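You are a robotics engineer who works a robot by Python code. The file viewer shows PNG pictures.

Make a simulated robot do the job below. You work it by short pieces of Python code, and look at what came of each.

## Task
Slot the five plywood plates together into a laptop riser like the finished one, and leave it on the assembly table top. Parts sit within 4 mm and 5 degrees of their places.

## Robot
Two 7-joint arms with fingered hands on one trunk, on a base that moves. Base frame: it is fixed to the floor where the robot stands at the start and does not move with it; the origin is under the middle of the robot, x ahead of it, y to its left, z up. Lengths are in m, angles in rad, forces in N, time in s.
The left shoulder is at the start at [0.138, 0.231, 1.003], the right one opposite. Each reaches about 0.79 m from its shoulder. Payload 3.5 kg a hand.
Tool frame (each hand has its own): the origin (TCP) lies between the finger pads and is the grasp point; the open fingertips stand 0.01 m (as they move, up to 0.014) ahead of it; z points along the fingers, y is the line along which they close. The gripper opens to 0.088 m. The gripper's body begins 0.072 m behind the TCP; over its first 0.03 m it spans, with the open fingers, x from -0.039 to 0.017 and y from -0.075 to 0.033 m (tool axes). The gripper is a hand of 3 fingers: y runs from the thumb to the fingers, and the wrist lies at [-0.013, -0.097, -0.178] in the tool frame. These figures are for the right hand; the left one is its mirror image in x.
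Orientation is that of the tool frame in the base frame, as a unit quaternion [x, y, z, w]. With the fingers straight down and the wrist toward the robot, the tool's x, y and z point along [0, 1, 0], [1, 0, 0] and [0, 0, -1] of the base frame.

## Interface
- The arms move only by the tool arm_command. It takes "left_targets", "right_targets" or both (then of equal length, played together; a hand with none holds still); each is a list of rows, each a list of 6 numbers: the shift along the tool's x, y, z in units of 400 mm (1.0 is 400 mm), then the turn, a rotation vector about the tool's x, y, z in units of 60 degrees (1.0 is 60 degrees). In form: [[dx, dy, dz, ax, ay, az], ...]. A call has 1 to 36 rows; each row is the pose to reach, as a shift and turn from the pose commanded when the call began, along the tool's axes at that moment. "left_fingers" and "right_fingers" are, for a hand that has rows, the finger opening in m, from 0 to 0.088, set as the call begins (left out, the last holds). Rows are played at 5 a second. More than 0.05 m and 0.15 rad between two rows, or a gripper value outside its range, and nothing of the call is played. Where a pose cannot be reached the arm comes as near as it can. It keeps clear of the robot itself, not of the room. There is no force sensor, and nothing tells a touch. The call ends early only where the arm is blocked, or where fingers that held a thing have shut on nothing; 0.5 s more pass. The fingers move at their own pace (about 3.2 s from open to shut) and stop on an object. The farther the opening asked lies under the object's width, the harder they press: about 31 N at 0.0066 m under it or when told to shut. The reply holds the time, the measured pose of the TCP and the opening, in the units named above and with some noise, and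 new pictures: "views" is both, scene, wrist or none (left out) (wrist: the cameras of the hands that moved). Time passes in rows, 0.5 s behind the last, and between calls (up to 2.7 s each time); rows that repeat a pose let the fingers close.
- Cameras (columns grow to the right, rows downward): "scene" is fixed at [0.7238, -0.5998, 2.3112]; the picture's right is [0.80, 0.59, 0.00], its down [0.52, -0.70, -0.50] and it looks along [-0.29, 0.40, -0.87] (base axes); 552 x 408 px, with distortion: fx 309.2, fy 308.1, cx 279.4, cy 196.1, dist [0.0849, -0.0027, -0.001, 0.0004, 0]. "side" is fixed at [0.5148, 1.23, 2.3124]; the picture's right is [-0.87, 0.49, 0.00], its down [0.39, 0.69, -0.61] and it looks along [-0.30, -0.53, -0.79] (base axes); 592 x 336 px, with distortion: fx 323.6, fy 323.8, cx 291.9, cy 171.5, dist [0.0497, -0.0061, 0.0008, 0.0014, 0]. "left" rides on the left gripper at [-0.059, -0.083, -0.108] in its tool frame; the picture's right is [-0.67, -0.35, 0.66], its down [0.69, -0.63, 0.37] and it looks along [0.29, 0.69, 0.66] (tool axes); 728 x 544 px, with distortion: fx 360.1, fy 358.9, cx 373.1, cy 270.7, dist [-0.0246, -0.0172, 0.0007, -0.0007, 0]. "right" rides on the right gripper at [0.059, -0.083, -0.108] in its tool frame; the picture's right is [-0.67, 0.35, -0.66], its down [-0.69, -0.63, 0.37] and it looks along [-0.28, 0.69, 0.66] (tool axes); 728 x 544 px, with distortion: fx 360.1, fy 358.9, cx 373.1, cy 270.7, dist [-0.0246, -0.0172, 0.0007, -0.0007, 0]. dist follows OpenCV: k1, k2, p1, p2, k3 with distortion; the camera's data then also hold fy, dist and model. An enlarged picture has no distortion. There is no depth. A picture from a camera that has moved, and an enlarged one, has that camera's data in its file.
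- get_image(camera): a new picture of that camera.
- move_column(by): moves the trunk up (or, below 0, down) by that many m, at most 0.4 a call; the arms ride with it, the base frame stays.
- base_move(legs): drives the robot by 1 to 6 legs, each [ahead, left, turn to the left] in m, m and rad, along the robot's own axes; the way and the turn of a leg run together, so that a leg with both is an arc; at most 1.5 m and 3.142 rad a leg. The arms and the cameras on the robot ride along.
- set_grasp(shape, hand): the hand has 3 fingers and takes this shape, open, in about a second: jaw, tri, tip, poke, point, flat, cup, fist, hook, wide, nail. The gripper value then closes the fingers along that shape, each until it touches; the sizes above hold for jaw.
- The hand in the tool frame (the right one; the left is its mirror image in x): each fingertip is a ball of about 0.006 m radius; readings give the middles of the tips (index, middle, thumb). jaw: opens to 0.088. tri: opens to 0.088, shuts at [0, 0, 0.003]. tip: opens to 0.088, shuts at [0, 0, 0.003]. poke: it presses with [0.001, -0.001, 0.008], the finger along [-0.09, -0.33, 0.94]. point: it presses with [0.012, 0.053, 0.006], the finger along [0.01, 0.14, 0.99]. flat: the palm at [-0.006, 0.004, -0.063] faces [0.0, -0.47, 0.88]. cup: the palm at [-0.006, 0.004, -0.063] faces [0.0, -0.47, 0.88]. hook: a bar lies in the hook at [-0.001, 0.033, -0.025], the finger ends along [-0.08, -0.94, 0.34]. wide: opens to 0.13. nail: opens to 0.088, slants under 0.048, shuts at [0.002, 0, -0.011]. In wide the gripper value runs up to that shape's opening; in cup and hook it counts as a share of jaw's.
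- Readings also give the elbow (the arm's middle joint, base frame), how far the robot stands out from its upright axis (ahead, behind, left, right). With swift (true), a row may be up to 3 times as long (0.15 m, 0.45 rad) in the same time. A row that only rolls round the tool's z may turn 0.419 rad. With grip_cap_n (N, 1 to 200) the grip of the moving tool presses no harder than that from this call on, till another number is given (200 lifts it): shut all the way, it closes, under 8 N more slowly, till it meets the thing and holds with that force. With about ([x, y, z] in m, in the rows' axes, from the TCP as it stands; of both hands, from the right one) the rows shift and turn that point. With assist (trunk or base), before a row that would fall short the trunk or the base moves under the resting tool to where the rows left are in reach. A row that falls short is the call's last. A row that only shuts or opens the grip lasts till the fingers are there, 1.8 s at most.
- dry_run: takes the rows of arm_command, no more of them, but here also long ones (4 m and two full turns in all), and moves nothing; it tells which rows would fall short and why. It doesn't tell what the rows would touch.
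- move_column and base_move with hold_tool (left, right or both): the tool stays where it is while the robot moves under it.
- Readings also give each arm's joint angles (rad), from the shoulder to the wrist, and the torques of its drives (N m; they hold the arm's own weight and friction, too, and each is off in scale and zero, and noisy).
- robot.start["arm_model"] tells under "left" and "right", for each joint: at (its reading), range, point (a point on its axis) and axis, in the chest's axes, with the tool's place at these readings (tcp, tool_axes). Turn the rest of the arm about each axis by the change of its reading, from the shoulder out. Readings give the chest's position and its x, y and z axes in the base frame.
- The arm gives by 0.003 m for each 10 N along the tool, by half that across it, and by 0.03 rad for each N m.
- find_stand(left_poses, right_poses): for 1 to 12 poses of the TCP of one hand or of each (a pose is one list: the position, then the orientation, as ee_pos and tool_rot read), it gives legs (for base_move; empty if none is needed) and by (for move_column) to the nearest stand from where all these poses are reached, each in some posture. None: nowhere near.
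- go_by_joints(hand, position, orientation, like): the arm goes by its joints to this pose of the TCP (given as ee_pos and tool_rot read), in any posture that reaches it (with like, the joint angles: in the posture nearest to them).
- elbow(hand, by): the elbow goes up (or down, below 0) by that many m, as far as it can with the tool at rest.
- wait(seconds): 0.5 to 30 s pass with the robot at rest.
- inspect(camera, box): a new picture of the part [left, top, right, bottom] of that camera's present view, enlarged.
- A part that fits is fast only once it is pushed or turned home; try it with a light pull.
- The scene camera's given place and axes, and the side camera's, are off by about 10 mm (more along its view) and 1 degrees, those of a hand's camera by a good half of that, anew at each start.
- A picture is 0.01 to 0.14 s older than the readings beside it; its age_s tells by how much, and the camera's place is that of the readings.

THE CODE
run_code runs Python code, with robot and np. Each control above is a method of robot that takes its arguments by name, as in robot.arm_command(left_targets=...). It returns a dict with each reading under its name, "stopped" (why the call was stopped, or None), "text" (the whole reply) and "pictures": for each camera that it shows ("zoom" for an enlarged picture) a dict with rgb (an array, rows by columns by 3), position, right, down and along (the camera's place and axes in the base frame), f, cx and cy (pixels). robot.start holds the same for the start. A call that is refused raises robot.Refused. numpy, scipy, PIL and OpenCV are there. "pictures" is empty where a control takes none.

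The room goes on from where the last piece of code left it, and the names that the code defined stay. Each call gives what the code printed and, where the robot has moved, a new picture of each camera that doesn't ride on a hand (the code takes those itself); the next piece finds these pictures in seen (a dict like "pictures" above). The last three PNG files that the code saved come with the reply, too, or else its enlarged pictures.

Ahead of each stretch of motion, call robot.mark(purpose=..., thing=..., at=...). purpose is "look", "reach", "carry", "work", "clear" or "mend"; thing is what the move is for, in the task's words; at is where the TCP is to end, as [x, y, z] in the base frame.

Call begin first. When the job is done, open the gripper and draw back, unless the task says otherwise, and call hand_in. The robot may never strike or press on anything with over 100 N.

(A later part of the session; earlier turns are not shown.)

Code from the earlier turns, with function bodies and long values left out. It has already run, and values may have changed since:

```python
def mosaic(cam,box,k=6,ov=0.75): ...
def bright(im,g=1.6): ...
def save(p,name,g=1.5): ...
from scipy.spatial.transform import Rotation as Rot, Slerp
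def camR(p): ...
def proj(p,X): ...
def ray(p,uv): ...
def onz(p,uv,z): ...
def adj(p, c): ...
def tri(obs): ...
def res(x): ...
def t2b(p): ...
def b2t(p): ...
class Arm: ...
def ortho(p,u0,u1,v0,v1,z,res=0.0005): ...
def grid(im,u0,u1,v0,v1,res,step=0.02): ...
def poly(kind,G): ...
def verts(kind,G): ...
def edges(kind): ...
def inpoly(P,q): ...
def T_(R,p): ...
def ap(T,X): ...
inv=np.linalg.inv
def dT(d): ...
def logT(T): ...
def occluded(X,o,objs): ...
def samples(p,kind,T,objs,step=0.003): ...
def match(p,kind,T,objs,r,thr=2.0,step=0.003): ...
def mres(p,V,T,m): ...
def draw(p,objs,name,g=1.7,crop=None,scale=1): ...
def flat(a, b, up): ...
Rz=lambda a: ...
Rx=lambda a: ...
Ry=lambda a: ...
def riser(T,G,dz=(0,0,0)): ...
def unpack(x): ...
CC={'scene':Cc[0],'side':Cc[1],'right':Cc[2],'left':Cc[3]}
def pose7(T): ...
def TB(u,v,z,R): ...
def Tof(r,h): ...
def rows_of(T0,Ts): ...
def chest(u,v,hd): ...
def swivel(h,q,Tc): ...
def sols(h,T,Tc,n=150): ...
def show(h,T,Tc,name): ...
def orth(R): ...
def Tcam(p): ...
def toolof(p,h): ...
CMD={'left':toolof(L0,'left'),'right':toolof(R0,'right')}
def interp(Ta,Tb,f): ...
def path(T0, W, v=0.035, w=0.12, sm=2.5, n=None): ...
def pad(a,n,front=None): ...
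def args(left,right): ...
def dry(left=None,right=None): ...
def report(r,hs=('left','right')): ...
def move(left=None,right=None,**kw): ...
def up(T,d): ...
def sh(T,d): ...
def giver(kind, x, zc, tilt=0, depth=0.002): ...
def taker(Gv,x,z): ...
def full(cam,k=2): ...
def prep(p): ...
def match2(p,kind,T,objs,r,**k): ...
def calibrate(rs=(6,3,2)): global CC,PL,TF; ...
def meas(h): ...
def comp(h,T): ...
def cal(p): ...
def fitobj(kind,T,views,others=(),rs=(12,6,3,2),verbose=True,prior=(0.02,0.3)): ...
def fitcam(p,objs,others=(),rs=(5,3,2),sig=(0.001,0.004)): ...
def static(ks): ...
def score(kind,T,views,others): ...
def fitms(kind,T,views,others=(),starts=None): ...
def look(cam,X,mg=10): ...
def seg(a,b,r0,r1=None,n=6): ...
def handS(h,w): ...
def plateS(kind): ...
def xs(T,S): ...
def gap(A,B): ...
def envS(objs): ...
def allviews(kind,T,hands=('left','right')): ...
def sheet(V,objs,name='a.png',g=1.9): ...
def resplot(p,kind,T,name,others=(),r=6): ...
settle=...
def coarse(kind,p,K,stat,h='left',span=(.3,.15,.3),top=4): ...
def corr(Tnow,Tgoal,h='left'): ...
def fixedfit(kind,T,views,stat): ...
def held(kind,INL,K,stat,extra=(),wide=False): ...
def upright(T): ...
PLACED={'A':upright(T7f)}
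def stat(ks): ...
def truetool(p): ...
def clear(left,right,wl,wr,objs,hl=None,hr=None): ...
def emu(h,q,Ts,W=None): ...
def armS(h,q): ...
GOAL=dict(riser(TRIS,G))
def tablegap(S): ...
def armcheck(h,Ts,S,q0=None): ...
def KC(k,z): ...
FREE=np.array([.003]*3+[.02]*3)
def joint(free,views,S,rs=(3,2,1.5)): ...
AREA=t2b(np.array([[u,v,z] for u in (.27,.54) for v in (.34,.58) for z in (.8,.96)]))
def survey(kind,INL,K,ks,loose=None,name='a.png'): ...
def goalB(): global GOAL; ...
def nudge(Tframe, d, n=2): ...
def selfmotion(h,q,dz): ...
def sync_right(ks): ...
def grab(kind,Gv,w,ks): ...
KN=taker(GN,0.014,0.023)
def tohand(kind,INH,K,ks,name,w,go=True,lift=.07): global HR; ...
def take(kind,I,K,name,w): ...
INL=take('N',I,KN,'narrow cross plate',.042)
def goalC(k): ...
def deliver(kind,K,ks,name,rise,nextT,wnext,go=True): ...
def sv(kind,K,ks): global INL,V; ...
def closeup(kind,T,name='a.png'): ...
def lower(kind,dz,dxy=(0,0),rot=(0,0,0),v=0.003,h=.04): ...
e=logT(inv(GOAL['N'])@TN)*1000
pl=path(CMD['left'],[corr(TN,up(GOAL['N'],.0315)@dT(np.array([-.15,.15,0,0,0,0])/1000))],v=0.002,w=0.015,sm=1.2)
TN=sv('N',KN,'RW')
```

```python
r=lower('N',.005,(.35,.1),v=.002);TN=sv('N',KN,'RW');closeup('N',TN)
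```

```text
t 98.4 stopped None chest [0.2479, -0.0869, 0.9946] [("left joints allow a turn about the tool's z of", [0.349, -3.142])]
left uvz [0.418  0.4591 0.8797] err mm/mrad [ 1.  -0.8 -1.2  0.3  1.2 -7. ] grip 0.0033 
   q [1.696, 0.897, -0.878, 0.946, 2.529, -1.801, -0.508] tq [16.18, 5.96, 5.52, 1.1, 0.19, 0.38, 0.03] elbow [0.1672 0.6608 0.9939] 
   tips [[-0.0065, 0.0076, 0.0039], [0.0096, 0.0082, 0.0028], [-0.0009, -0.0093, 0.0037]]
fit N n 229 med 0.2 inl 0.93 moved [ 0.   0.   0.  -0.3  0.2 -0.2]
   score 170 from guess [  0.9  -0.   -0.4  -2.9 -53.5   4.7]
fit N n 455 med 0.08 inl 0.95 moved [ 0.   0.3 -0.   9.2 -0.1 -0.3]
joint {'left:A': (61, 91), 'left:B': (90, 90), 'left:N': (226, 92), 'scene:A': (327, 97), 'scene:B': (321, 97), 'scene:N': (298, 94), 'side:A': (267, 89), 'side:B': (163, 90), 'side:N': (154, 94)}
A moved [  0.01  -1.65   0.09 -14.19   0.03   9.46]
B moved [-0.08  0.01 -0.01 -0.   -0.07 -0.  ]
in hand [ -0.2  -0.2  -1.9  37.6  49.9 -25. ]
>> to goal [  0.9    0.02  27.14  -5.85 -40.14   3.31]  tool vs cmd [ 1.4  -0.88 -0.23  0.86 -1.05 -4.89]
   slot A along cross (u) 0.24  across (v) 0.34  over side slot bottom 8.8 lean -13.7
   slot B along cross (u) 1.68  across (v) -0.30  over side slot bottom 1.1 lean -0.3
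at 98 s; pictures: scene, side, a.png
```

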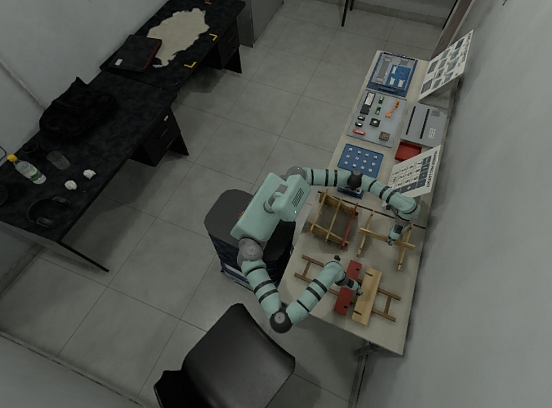

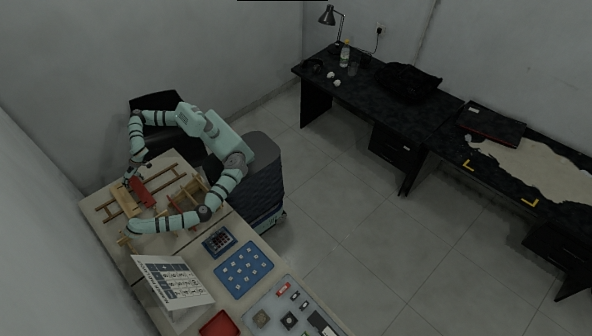

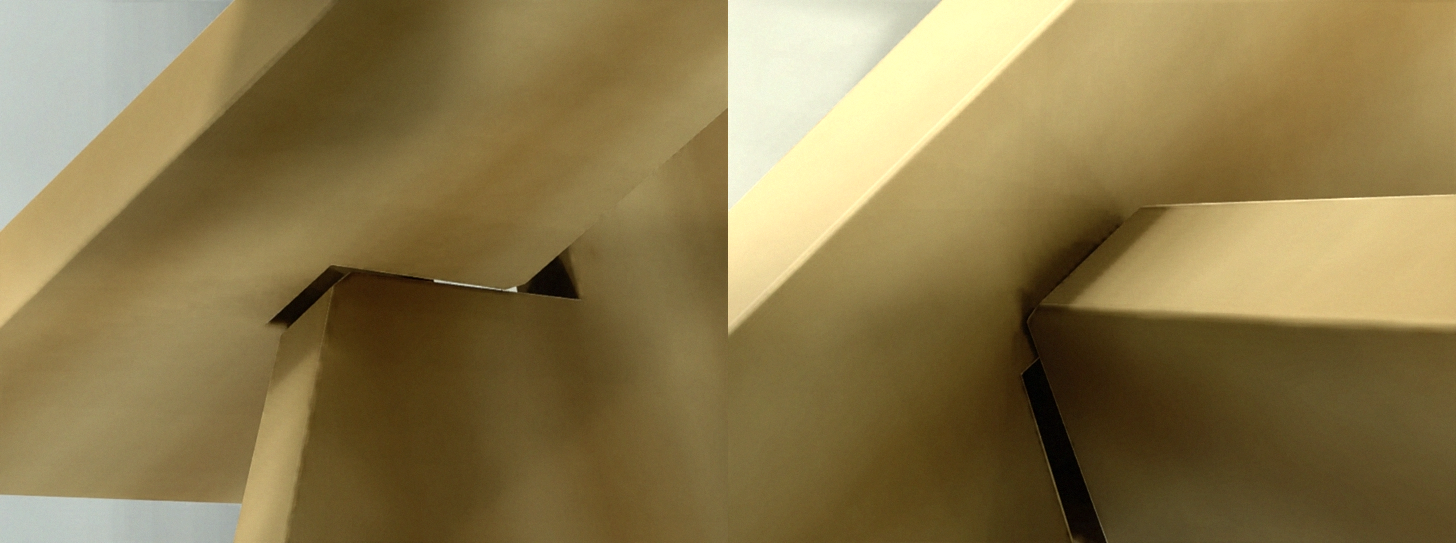

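```python
def tcpmove(d,rot=(0,0,0)):
    # shift (mm) along the cross plate's goal axes, turn (mrad) about the TCP
    R=GOAL['N'][:3,:3];c=CMD['left'];return T_(R@Rot.from_rotvec(np.array(rot)/1000).as_matrix()@R.T@c[:3,:3],c[:3,3]+R@np.array(d)/1000)
def spacing():
    print('   spacing at the feet (R,N,W):',[round(-ap(inv(PLACED['B'])@PLACED['A'],[x,0,0])[1]*1e3,2) for x in (-.085,0,.085)],'shift',round((inv(PLACED['B'])@PLACED['A'])[0,3]*1e3,2))
robot.mark(purpose='mend',thing='narrow cross plate',at=list(map(float,tcpmove([-1.8,0,2.8])[:3,3])))
r=move(left=path(CMD['left'],[tcpmove([-1.8,0,2.8],(0,20,0))],v=.0012,w=.01,sm=1.2));TN=sv('N',KN,'RW');spacing();closeup('N',TN,'b.png')
```

```text
t 99.5 stopped None chest [0.2482, -0.0871, 0.9946] [("left joints allow a turn about the tool's z of", [0.349, -3.142])]
left uvz [0.4161 0.4585 0.8802] err mm/mrad [ 0.9 -0.3  1.1  3.  -3.2 -5.6] grip 0.0033 
   q [1.709, 0.89, -0.885, 0.925, 2.552, -1.831, -0.489] tq [16.61, 6.22, 5.46, 1.17, 0.32, 0.27, 0.04] elbow [0.1639 0.6562 0.9983] 
   tips [[-0.0065, 0.0076, 0.0039], [0.0096, 0.0082, 0.0028], [-0.0009, -0.0093, 0.0037]]
fit N n 230 med 0.19 inl 0.96 moved [-0.   0.   0.  -0.1  0.  -0.1]
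   score 173 from guess [-0.  -0.2 -0.1 -7.1 10.6 -3.5]
fit N n 466 med 0.08 inl 0.96 moved [-0.   0.3 -0.   7.3 -0.2  0.4]
joint {'left:A': (60, 96), 'left:B': (85, 84), 'left:N': (227, 90), 'scene:A': (328, 97), 'scene:B': (323, 95), 'scene:N': (299, 93), 'side:A': (254, 91), 'side:B': (159, 93), 'side:N': (159, 97)}
A moved [ 0.1  -0.09 -0.01 20.17  0.16 -0.6 ]
B moved [ 0.03 -0.01  0.02 -0.39  0.02 -0.08]
in hand [  0.1  -0.   -1.7  30.4  39.3 -21.5]
>> to goal [ -1.66  -0.1   29.93 -11.34  -8.29  -0.4 ]  tool vs cmd [ 1.74 -1.03  0.01  3.22 -2.26 -5.52]
   slot A along cross (u) -2.99  across (v) -0.12  over side slot bottom 8.5 lean 6.5
   slot B along cross (u) -0.38  across (v) -0.07  over side slot bottom 6.9 lean -0.7
   spacing at the feet (R,N,W): [np.float64(193.22), np.float64(192.18), np.float64(191.13)] shift 0.6
at 99 s; pictures: scene, side, a.png, b.png
```

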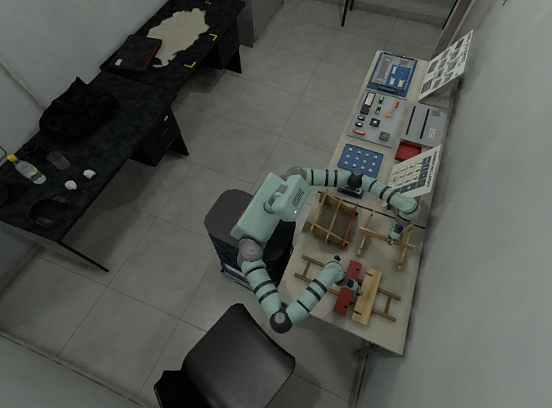

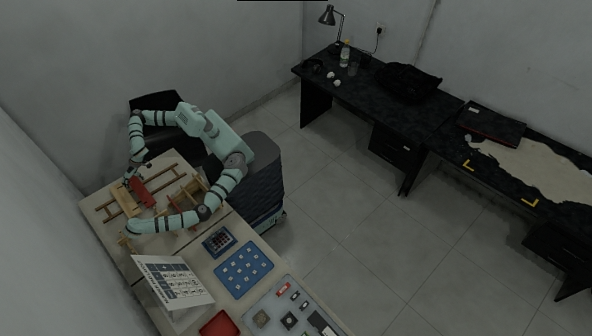

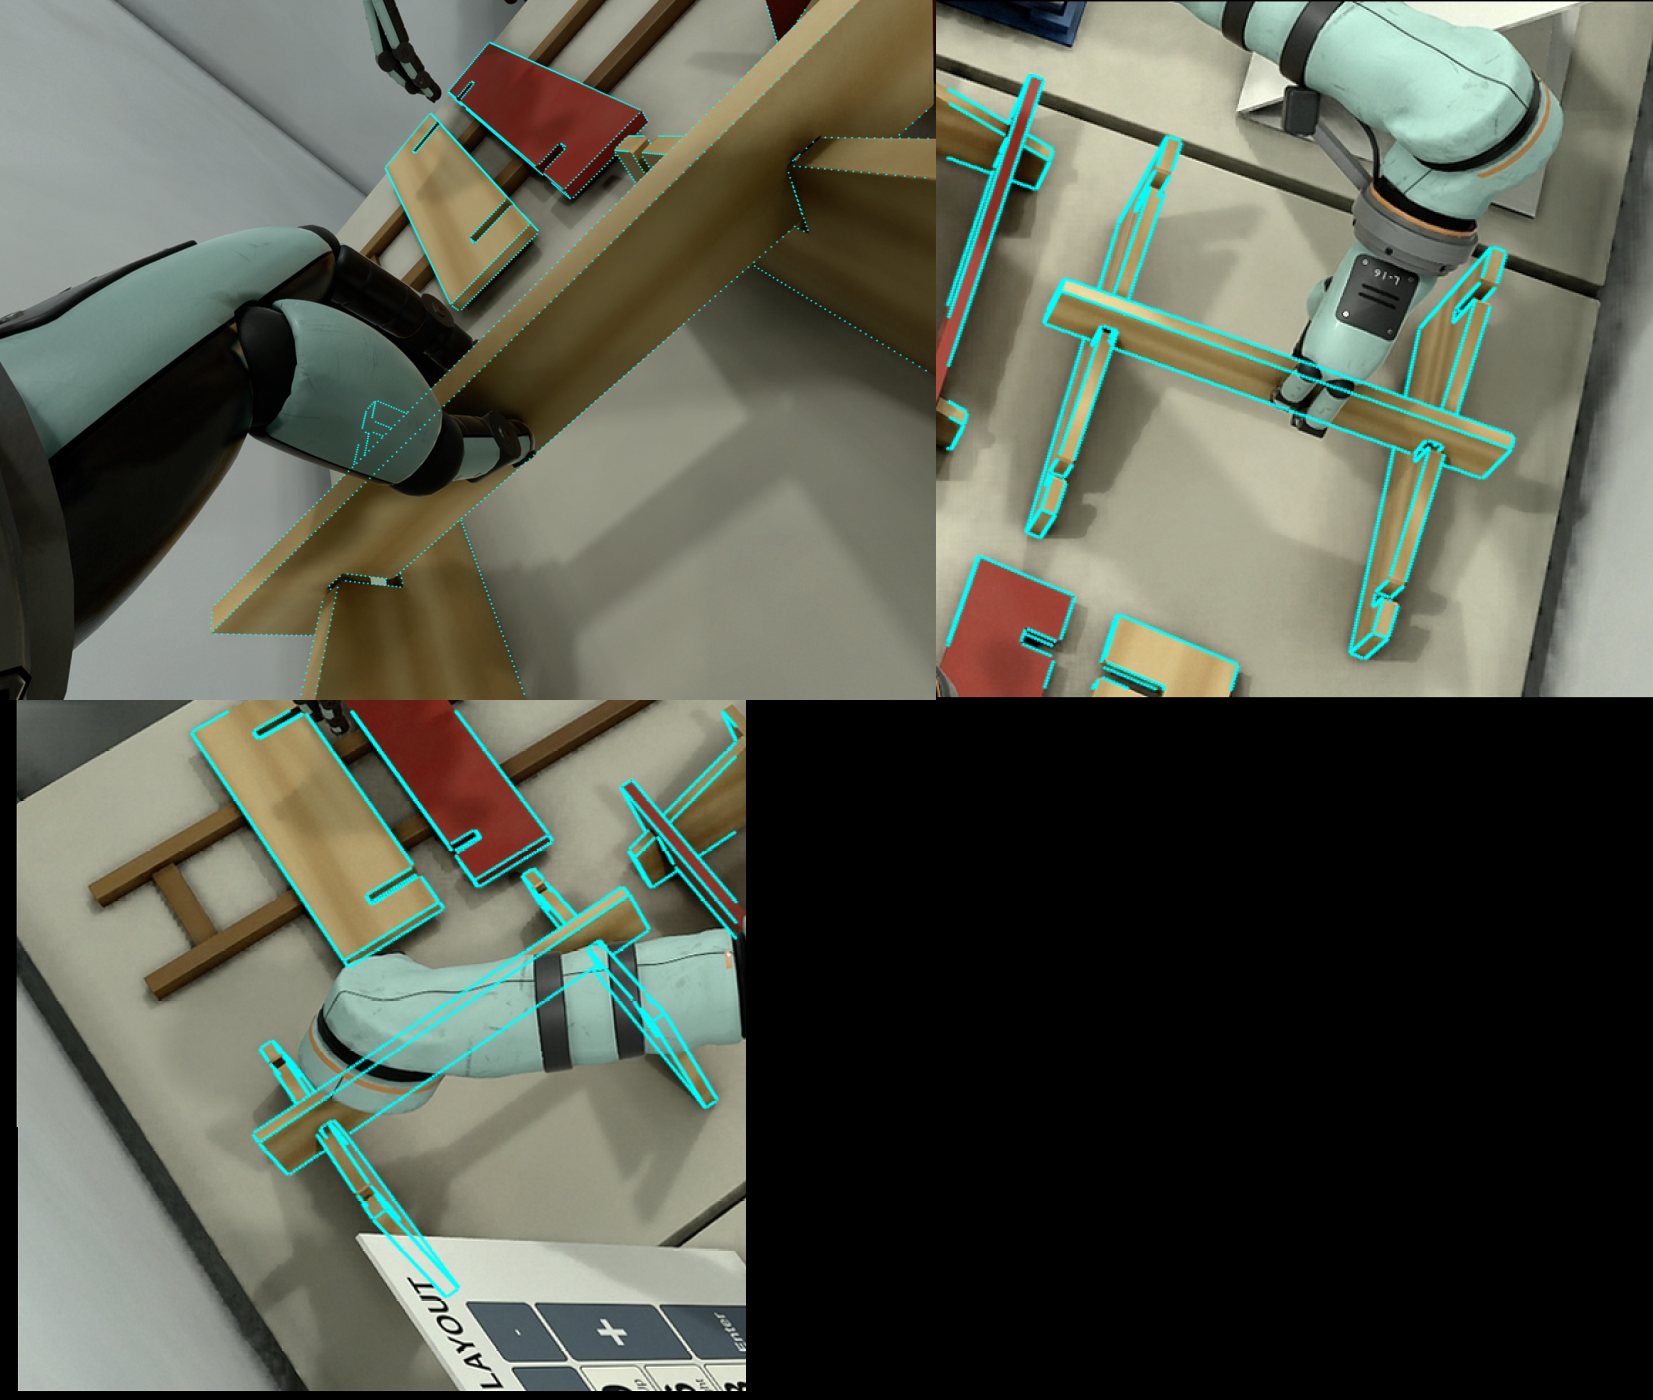

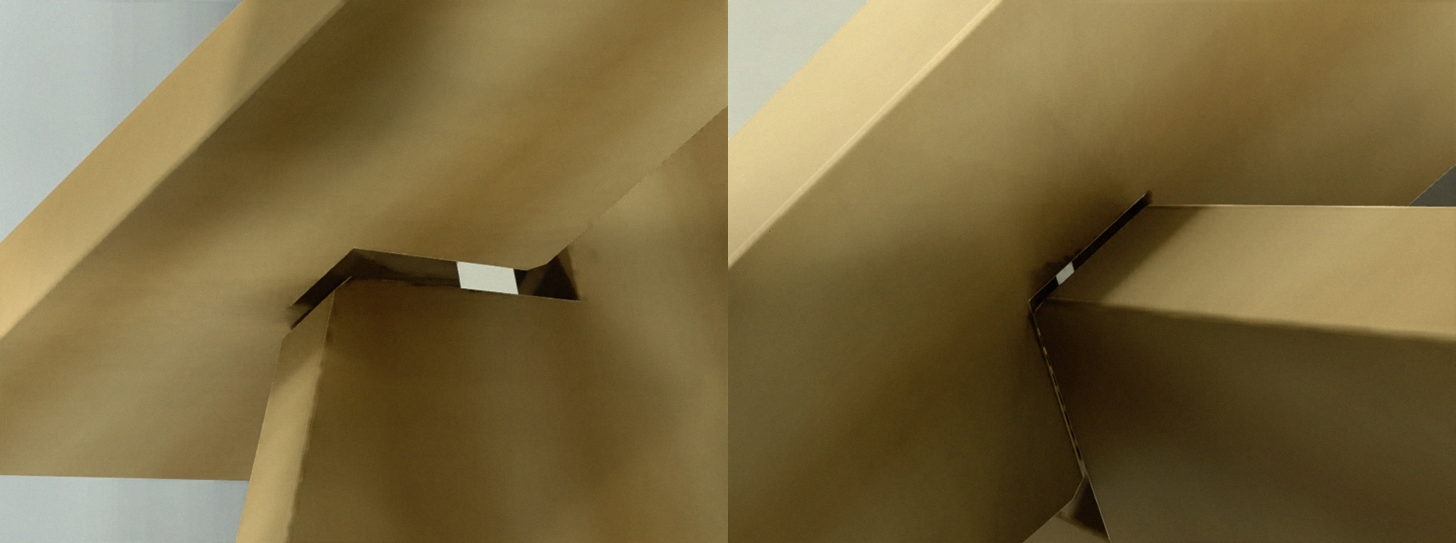

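```python
robot.mark(purpose='work',thing='narrow cross plate',at=list(map(float,(GOAL['N']@inv(INL))[:3,3])))
r=move(left=path(CMD['left'],[tcpmove([0.2,-0.2,-0.5],(10,0,0)),tcpmove([0.3,-0.2,-5.5],(10,0,0))],v=.0015,w=.01,sm=1.2));TN=sv('N',KN,'RW');spacing();closeup('N',TN)
```

```text
t 100.8 stopped None chest [0.2481, -0.0868, 0.9946] [("left joints allow a turn about the tool's z of", [0.349, -3.142])]
left uvz [0.4171 0.4584 0.8753] err mm/mrad [ 1.6 -0.4  0.4 -7.8 -1.8 -5.7] grip 0.0033 
   q [1.698, 0.888, -0.883, 0.93, 2.543, -1.82, -0.497] tq [16.56, 5.15, 5.58, 0.86, 0.32, 0.37, -0.02] elbow [0.1667 0.6586 0.9913] 
   tips [[-0.0065, 0.0076, 0.0039], [0.0096, 0.0082, 0.0028], [-0.0009, -0.0093, 0.0037]]
fit N n 226 med 0.18 inl 0.94 moved [ 0.   0.   0.   0.2  0.  -0. ]
   score 173 from guess [-0.1  0.   0.1  1.7  7.5  2.6]
fit N n 442 med 0.08 inl 0.96 moved [ 0.   0.3 -0.   8.7 -0.3  0.3]
joint {'left:A': (60, 95), 'left:B': (93, 87), 'left:N': (221, 90), 'scene:A': (326, 97), 'scene:B': (324, 97), 'scene:N': (287, 95), 'side:A': (260, 88), 'side:B': (162, 91), 'side:N': (157, 96)}
A moved [-0.05  0.   -0.03 -6.07  0.05 -1.45]
B moved [-0.55  0.03 -0.03 -0.22 -0.08 -1.06]
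in hand [  0.2  -0.1  -1.7  31.9  31.8 -24.2]
>> to goal [-1.82 -0.42 24.81 -9.95 -1.44 -0.23]  tool vs cmd [ 1.37 -0.51 -0.17 -6.9  -1.86 -4.73]
   slot A along cross (u) -2.96  across (v) -0.43  over side slot bottom 2.8 lean 0.4
   slot B along cross (u) -0.67  across (v) -0.41  over side slot bottom 2.4 lean -0.9
   spacing at the feet (R,N,W): [np.float64(193.21), np.float64(192.2), np.float64(191.19)] shift 1.31
at 101 s; pictures: scene, side, a.png
```

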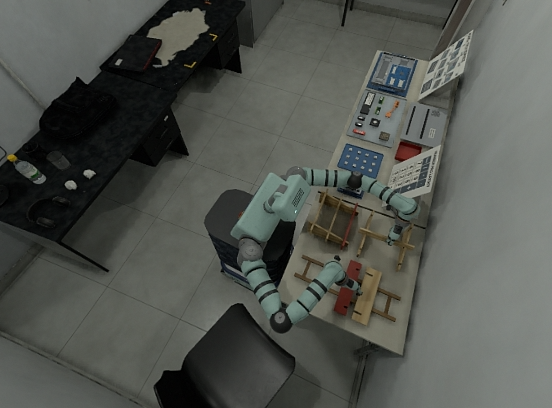

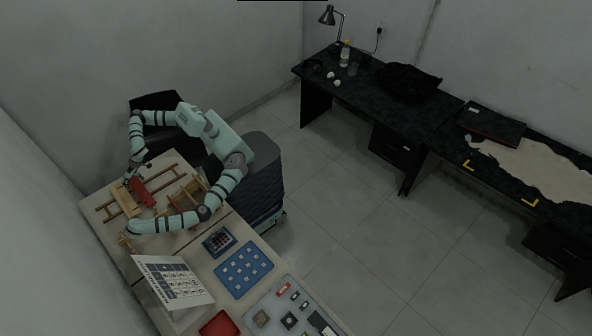

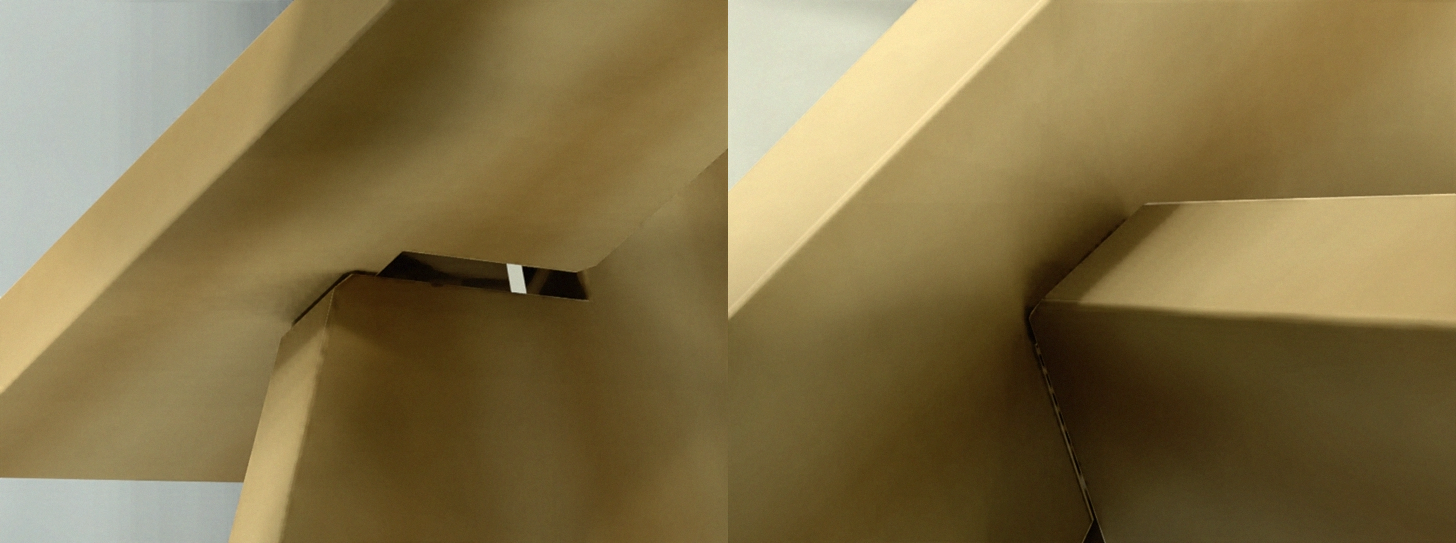

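```python
r=move(left=path(CMD['left'],[tcpmove([0.1,0,0],(0,-14,0)),tcpmove([0.1,0,-3.2],(0,-28,0))],v=.0015,w=.012,sm=1.2));TN=sv('N',KN,'RW');spacing();closeup('N',TN)
```

```text
t 102.0 stopped None chest [0.2481, -0.0869, 0.9946] [("left joints allow a turn about the tool's z of", [0.349, -3.142])]
left uvz [0.4178 0.4588 0.8726] err mm/mrad [ 2.2 -0.8 -0.   2.3 -6.3 -7.1] grip 0.0045 
   q [1.684, 0.901, -0.878, 0.97, 2.508, -1.787, -0.508] tq [16.44, 5.46, 5.4, 1.35, 0.36, 0.3, 0.04] elbow [0.1631 0.6661 0.9947] 
   tips [[-0.0057, 0.0077, 0.0029], [0.0088, 0.007, 0.0036], [-0.0008, -0.0099, 0.0034]]
fit N n 220 med 0.23 inl 0.94 moved [ 0.  0.  0.  0. -0. -0.]
   score 167 from guess [-0.7  0.6  0.7 -7.1 19.3 -6.6]
fit N n 447 med 0.08 inl 0.95 moved [-0.   0.3 -0.   9.  -0.2 -0.3]
joint {'left:A': (61, 96), 'left:B': (100, 88), 'left:N': (212, 91), 'scene:A': (325, 96), 'scene:B': (327, 93), 'scene:N': (286, 94), 'side:A': (263, 87), 'side:B': (162, 91), 'side:N': (154, 96)}
A moved [ 0.34  0.04 -0.02 -0.69  0.02 -1.55]
B moved [ 1.76  0.21  0.03 -4.82  0.02  0.76]
in hand [ -0.1  -0.7  -2.2  24.7  12.5 -17.8]
>> to goal [-1.56 -0.41 21.4  -5.93 -6.77 -0.3 ]  tool vs cmd [ 1.31 -0.86  0.32  2.86 -5.65 -4.32]
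   slot A along cross (u) -2.89  across (v) -0.40  over side slot bottom -0.1 lean -0.3
   slot B along cross (u) -0.24  across (v) -0.38  over side slot bottom -1.5 lean -5.7
   spacing at the feet (R,N,W): [np.float64(193.19), np.float64(192.37), np.float64(191.55)] shift -0.26
at 102 s; pictures: scene, side, a.png
```

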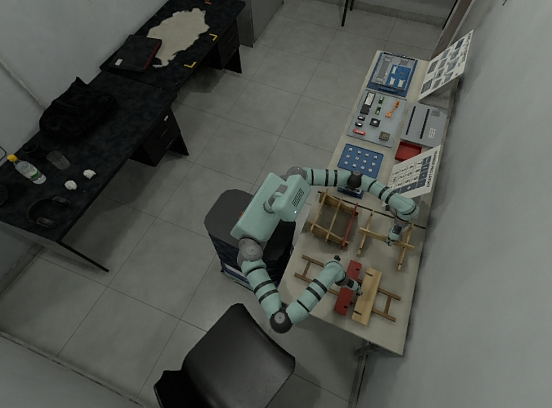

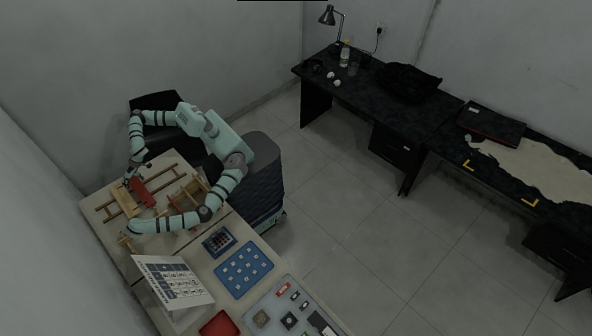

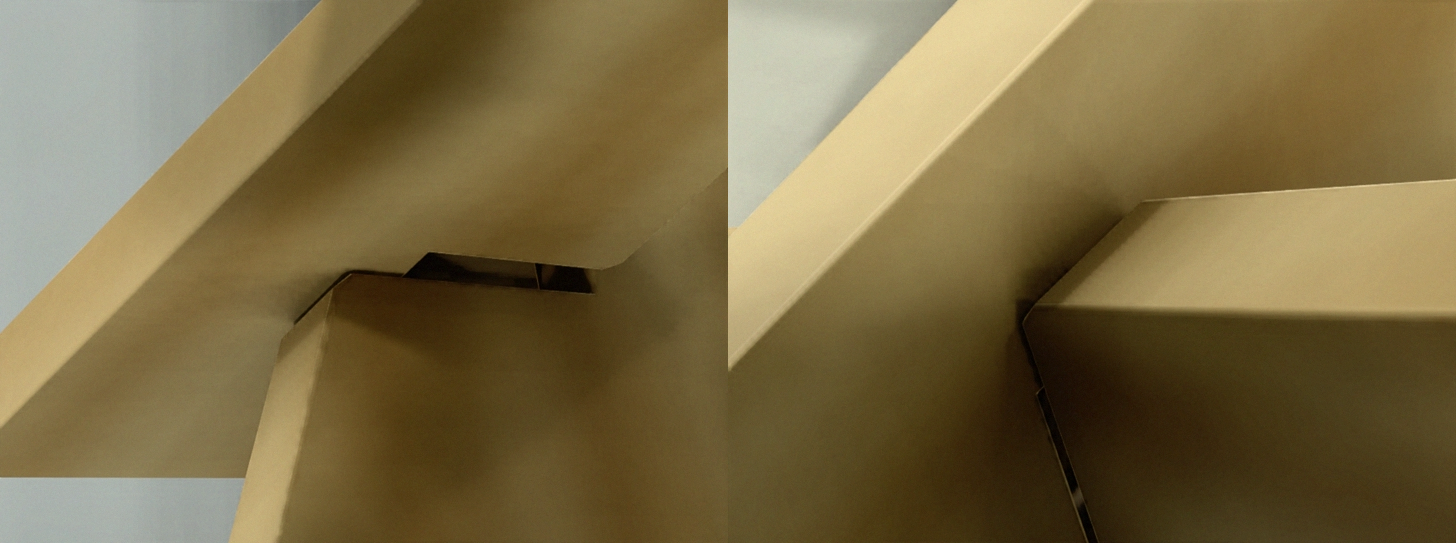

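```python
r=move(left=path(CMD['left'],[tcpmove([0,0,-1.0],(0,-30,0)),tcpmove([2.2,0,-1.2],(0,-30,0))],v=.001,w=.012,sm=1.2));TN=sv('N',KN,'RW');spacing();closeup('N',TN)
```

```text
t 103.2 stopped None chest [0.2481, -0.0869, 0.9946] [("left joints allow a turn about the tool's z of", [0.349, -3.316])]
left uvz [0.4189 0.4581 0.8704] err mm/mrad [ 1.1 -0.   1.   0.4  0.3 -6.7] grip 0.0046 
   q [1.665, 0.915, -0.866, 1.007, 2.471, -1.745, -0.529] tq [16.88, 5.53, 5.82, 1.09, 0.25, 0.3, 0.01] elbow [0.1602 0.6663 0.99  ] 
   tips [[-0.0057, 0.0077, 0.0029], [0.0088, 0.007, 0.0036], [-0.0008, -0.0099, 0.0034]]
fit N n 222 med 0.22 inl 0.94 moved [-0.   0.  -0.   0.1 -0.   0. ]
   score 169 from guess [-0.2 -0.1  0.  -8.6  4.5 -1.8]
fit N n 441 med 0.08 inl 0.95 moved [ 0.1  0.3 -0.   8.4 -1.6 -0.2]
joint {'left:A': (57, 87), 'left:B': (55, 58), 'left:N': (216, 88), 'scene:A': (328, 95), 'scene:B': (226, 77), 'scene:N': (281, 96), 'side:A': (256, 93), 'side:B': (131, 74), 'side:N': (151, 94)}
A moved [-0.22 -0.09  0.06 22.34 -0.09 -1.01]
B moved [-0.24 -0.03 -0.03 18.28 -0.04  3.  ]
in hand [ -0.2  -0.8  -2.1  16.1   8.1 -16. ]
>> to goal [ -0.15  -0.22  19.31 -16.72 -37.36  -1.92]  tool vs cmd [ 0.96 -1.    0.78  0.77 -0.32 -5.11]
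   slot A along cross (u) -1.70  across (v) -0.36  over side slot bottom 0.6 lean 22.1
   slot B along cross (u) 1.46  across (v) -0.08  over side slot bottom -6.5 lean 12.6
   spacing at the feet (R,N,W): [np.float64(192.89), np.float64(192.41), np.float64(191.94)] shift -0.81
at 103 s; pictures: scene, side, a.png
```

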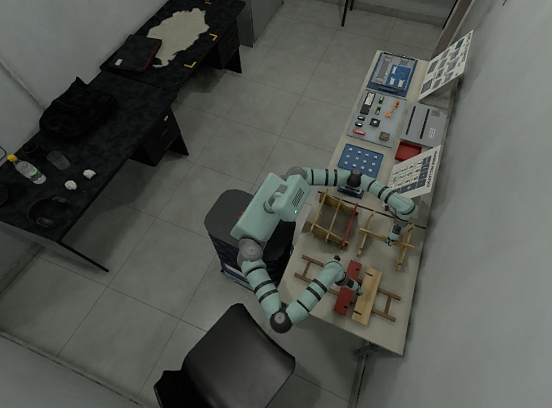

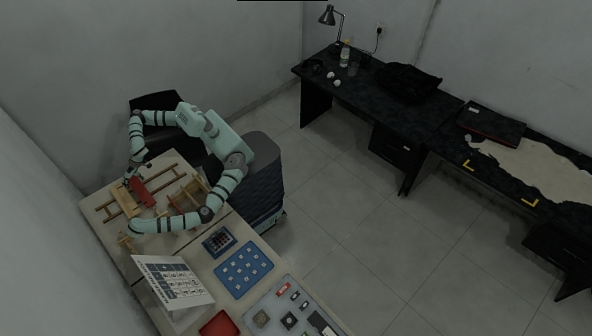

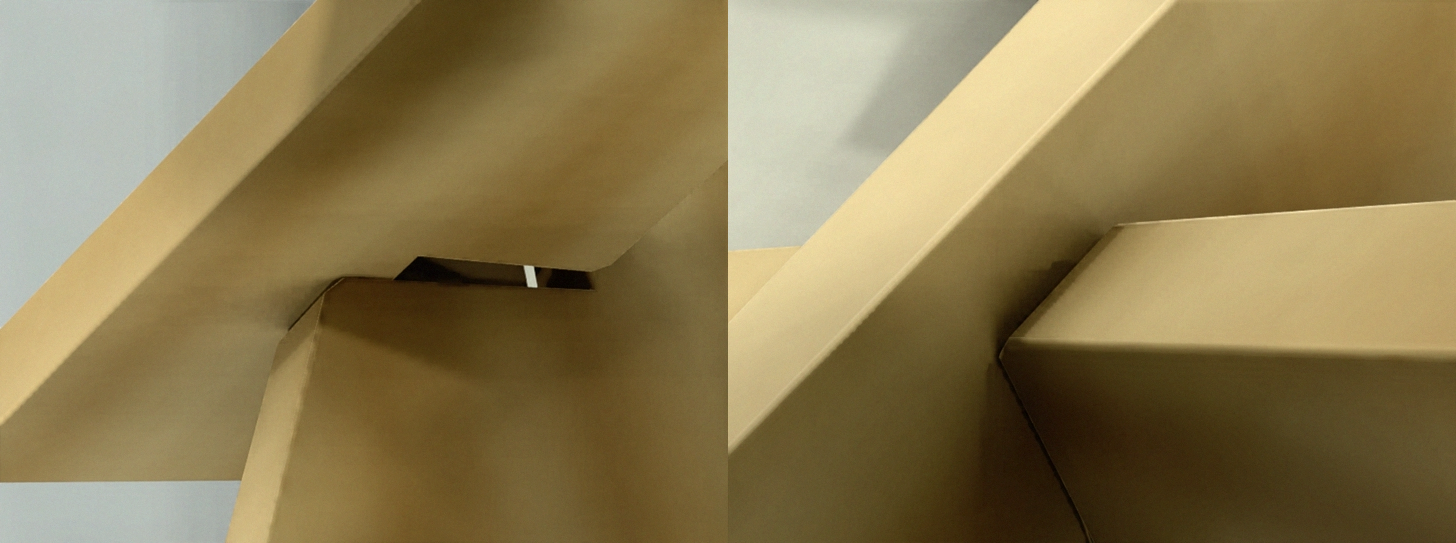

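```python
def refit_sides(views,extra,ks):
    for k in 'AB':
        oth=[(a,b) for a,b in PLACED.items() if a!=k]+extra+static(ks);best=None
        for dy,lean in [(0,0),(0,.025),(0,-.025),(0,.05),(0,-.05),(.0015,0),(-.0015,0),(.0015,.025),(-.0015,-.025)]:
            T1=fitobj(k,PLACED[k]@dT(np.r_[0,dy,0,lean,0,0]),views,oth,rs=(4,3,2),prior=(.002,.01),verbose=False);sc=score(k,T1,views,oth)
            if best is None or sc>best[0]: best=(sc,T1)
        e=logT(inv(PLACED[k])@best[1])
        if abs(e[1])>.0005 or abs(e[3])>.008 or abs(e[0])>.001: print('  refit',k,np.round(e*1e3,1));PLACED[k]=best[1]
def survey(kind,INL,K,ks,loose=None,name='a.png'):
    settle();p=prep(full('left'));S=stat(ks);V=[p,look('scene',AREA,4),look('side',AREA,4)]
    T=fitms(kind,toolof(p,'left')@INL,[p],S);I=inv(toolof(p,'left'))@T
    Tf=fixedfit(kind,T,V[1:],S)
    Tf2=Tf.copy();Tf2[:3,:3]=T[:3,:3]
    Tc=Tf2@inv(T)@Tcam(cal(p));p['dv']=logT(inv(Tcam(p))@Tc)-CC['left']
    old=dict(PLACED);refit_sides(V[1:],[(kind,Tf)],ks)
    free={k:(PLACED[k],loose if k in 'AB' else FREE) for k in PLACED};free[kind]=(Tf,FREE)
    Ts=joint(free,V,static(ks))
    for k in PLACED: print(k,'moved',np.round(logT(inv(old[k])@Ts[k])*1000,2));PLACED[k]=Ts[k]
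    print('in hand',np.round(logT(I@K)*1000,1));sheet(V,list(Ts.items())+static(ks),name)
    return V,Ts[kind],I
def spacing():
    print('   spacing at the feet (R,N,W):',np.round([-ap(inv(upright(PLACED['B']))@PLACED['A'],[x,0,0])[1]*1e3 for x in (-.085,0,.085)],2),'shift',round((inv(PLACED['B'])@PLACED['A'])[0,3]*1e3,2))
TN=sv('N',KN,'RW');spacing()
```

```text
fit N n 220 med 0.2 inl 0.94 moved [ 0.   0.  -0.   0.1  0.  -0. ]
   score 168 from guess [ 0.   0.   0.  -0.1  0.2 -0.2]
fit N n 438 med 0.08 inl 0.96 moved [ 0.1  0.3 -0.   8.6 -1.8 -0.1]
  refit B [ 0.3  0.1 -0.2 27.2  3.4 -3.5]
joint {'left:A': (61, 93), 'left:B': (117, 87), 'left:N': (213, 90), 'scene:A': (328, 96), 'scene:B': (321, 97), 'scene:N': (286, 94), 'side:A': (251, 94), 'side:B': (174, 83), 'side:N': (151, 94)}
A moved [ 0.08 -0.04  0.01 -0.21 -0.06 -0.22]
B moved [ 0.21  0.08  0.07 26.24  0.2  -3.1 ]
in hand [ -0.2  -0.8  -2.1  15.9   7.9 -15.8]
>> to goal [ -0.79  -0.37  19.28 -16.69 -37.38  -1.14]  tool vs cmd [ 0.97 -1.01  0.77  0.81 -0.44 -5.14]
   slot A along cross (u) -1.71  across (v) -0.43  over side slot bottom 0.6 lean 21.9
   slot B along cross (u) 0.37  across (v) -0.29  over side slot bottom -6.5 lean 38.8
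   spacing at the feet (R,N,W): [193.27 192.55 191.83] shift -0.34
at 103 s; pictures: a.png
```

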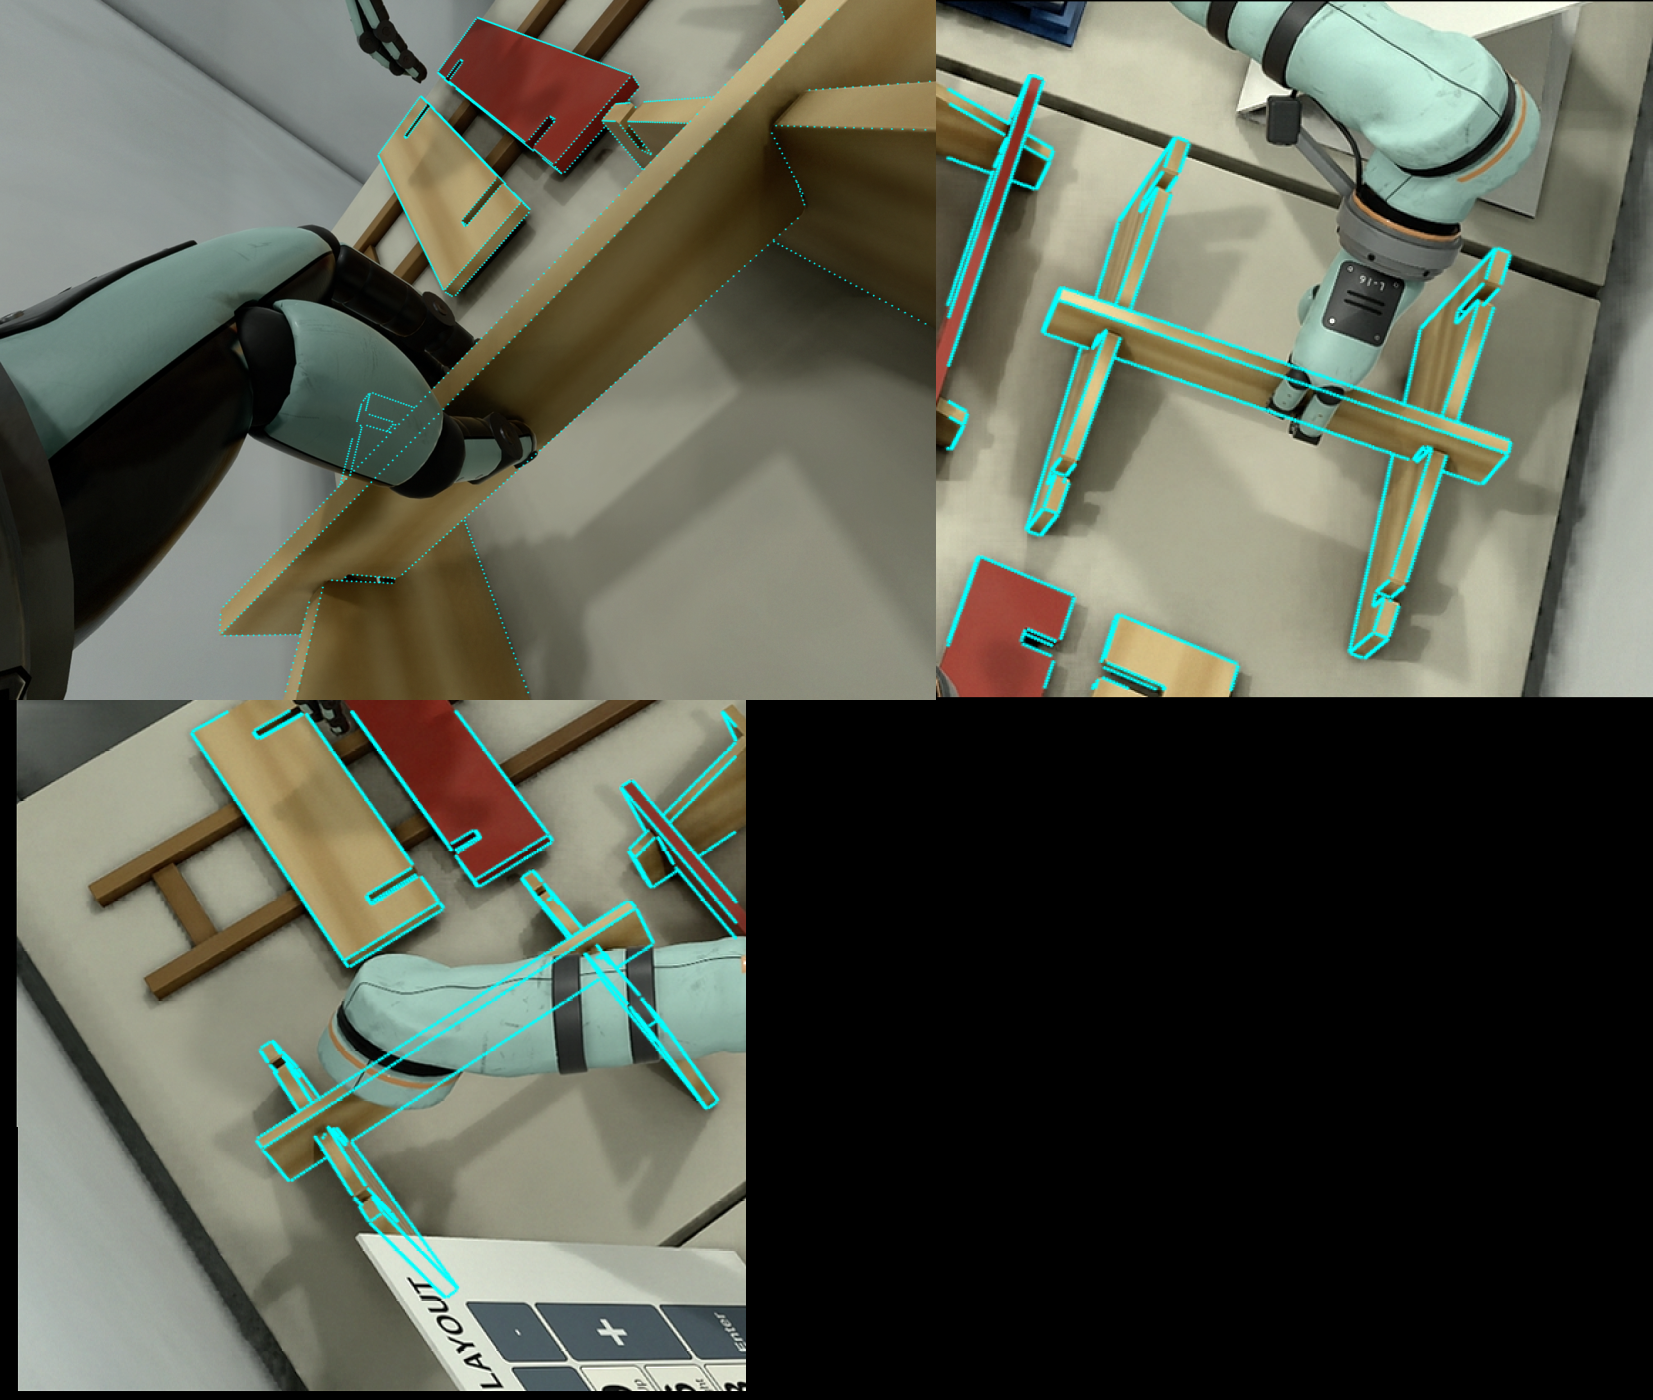

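```python
r=move(left=path(CMD['left'],[tcpmove([0.3,0,0],(15,0,0))],v=.001,w=.008,sm=1.2));TN=sv('N',KN,'RW');spacing();closeup('N',TN)
```

```text
t 104.3 stopped None chest [0.2481, -0.0869, 0.9946] [("left joints allow a turn about the tool's z of", [0.349, -3.316])]
left uvz [0.4186 0.458  0.8713] err mm/mrad [ 0.5  0.1  0.2 -1.2  4.8 -7. ] grip 0.0046 
   q [1.67, 0.913, -0.871, 1.009, 2.464, -1.749, -0.524] tq [16.25, 6.24, 5.88, 1.02, 0.2, 0.28, 0.02] elbow [0.1608 0.67   0.9896] 
   tips [[-0.0057, 0.0077, 0.0029], [0.0088, 0.007, 0.0036], [-0.0008, -0.0099, 0.0034]]
fit N n 217 med 0.19 inl 0.95 moved [ 0.   0.   0.  -0.2  0.1 -0.1]
   score 166 from guess [ -0.   -0.3  -0.1 -10.3   0.7   1.7]
fit N n 435 med 0.08 inl 0.96 moved [-0.   0.3 -0.   6.9  0.2 -0.2]
  refit A [ -0.1   0.1   0.1 -24.3  -0.6   0.1]
joint {'left:A': (59, 98), 'left:B': (123, 87), 'left:N': (211, 91), 'scene:A': (328, 96), 'scene:B': (326, 96), 'scene:N': (288, 94), 'side:A': (257, 86), 'side:B': (174, 82), 'side:N': (146, 95)}
A moved [  0.12  -0.07  -0.09 -25.56  -0.55  -0.1 ]
B moved [-0.03 -0.14  0.06  3.4  -0.05 -1.16]
in hand [ -0.2  -0.8  -2.    5.6   7.2 -17.5]
>> to goal [  0.01  -0.32  19.4  -15.39 -38.91  -1.16]  tool vs cmd [ 0.89 -1.1   0.56 -2.19  2.4  -4.83]
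   slot A along cross (u) -0.11  across (v) -0.40  over side slot bottom 1.0 lean -3.7
   slot B along cross (u) 0.41  across (v) -0.24  over side slot bottom -6.6 lean 42.2
   spacing at the feet (R,N,W): [193.29 192.48 191.67] shift 0.03
at 104 s; pictures: scene, side, a.png
```

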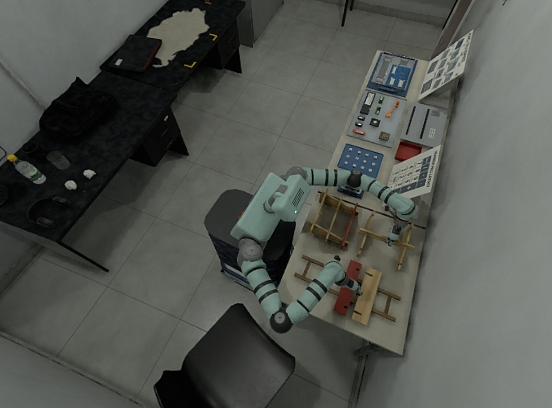

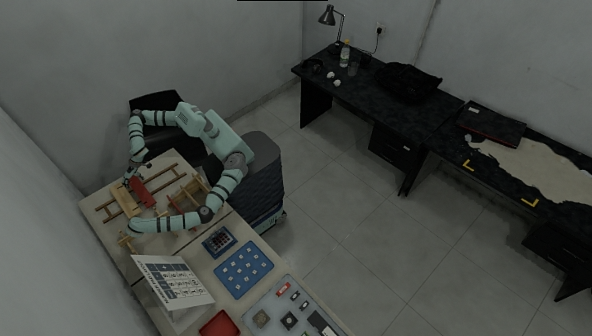

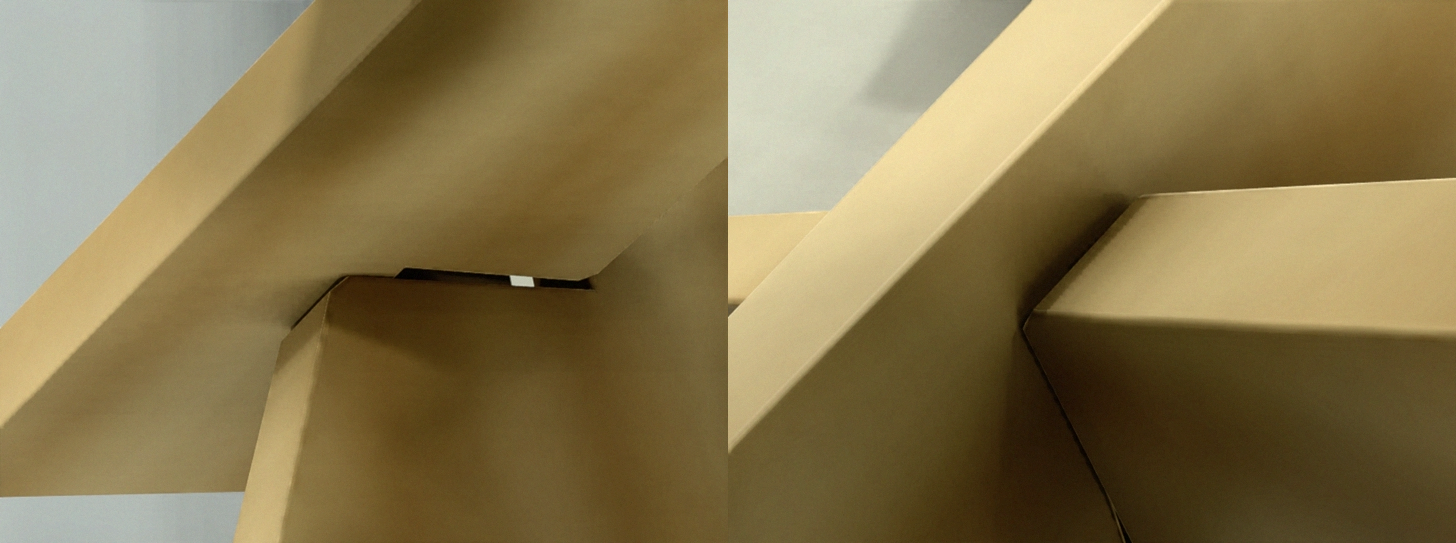

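```python
r=move(left=path(CMD['left'],[tcpmove([0.55,0,-2.5],(0,26,0)),tcpmove([-0.2,0,-6.5],(0,40,0))],v=.0015,w=.012,sm=1.2));TN=sv('N',KN,'RW');spacing();closeup('N',TN)
```

```text
t 105.7 stopped None chest [0.2481, -0.0869, 0.9946] [("left joints allow a turn about the tool's z of", [0.349, -3.316])]
left uvz [0.4195 0.4586 0.8653] err mm/mrad [ 1.6 -0.5 -0.4  0.3  5.3 -5. ] grip 0.0046 
   q [1.679, 0.888, -0.88, 0.953, 2.492, -1.787, -0.518] tq [16.54, 5.5, 5.54, 1.12, 0.31, 0.28, -0.02] elbow [0.167  0.6609 0.9864] 
   tips [[-0.0057, 0.0077, 0.0029], [0.0088, 0.007, 0.0036], [-0.0008, -0.0099, 0.0034]]
fit N n 217 med 0.23 inl 0.95 moved [-0.   0.   0.  -0.1 -0.   0. ]
   score 163 from guess [ 0.2  0.2  0.   1.8 -7.7 -2. ]
fit N n 428 med 0.08 inl 0.96 moved [-0.   0.3 -0.   8.8 -0.3  0.1]
joint {'left:A': (68, 98), 'left:B': (121, 81), 'left:N': (210, 89), 'scene:A': (324, 97), 'scene:B': (325, 97), 'scene:N': (282, 96), 'side:A': (259, 91), 'side:B': (176, 84), 'side:N': (140, 96)}
A moved [ 0.02  0.05  0.02 -4.84 -0.26 -1.95]
B moved [ 0.2  -0.05 -0.02 -5.87 -0.1  -0.04]
in hand [ -0.1  -0.9  -2.2   7.5  15.  -15.5]
>> to goal [ -0.08  -0.23  13.97 -10.51 -11.02  -1.23]  tool vs cmd [ 1.4  -1.13 -0.12 -0.21  5.6  -4.11]
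   slot A along cross (u) -0.17  across (v) -0.34  over side slot bottom -7.1 lean -8.5
   slot B along cross (u) 0.29  across (v) -0.12  over side slot bottom -9.4 lean 36.3
   spacing at the feet (R,N,W): [193.03 192.38 191.73] shift -0.15
at 106 s; pictures: scene, side, a.png
```

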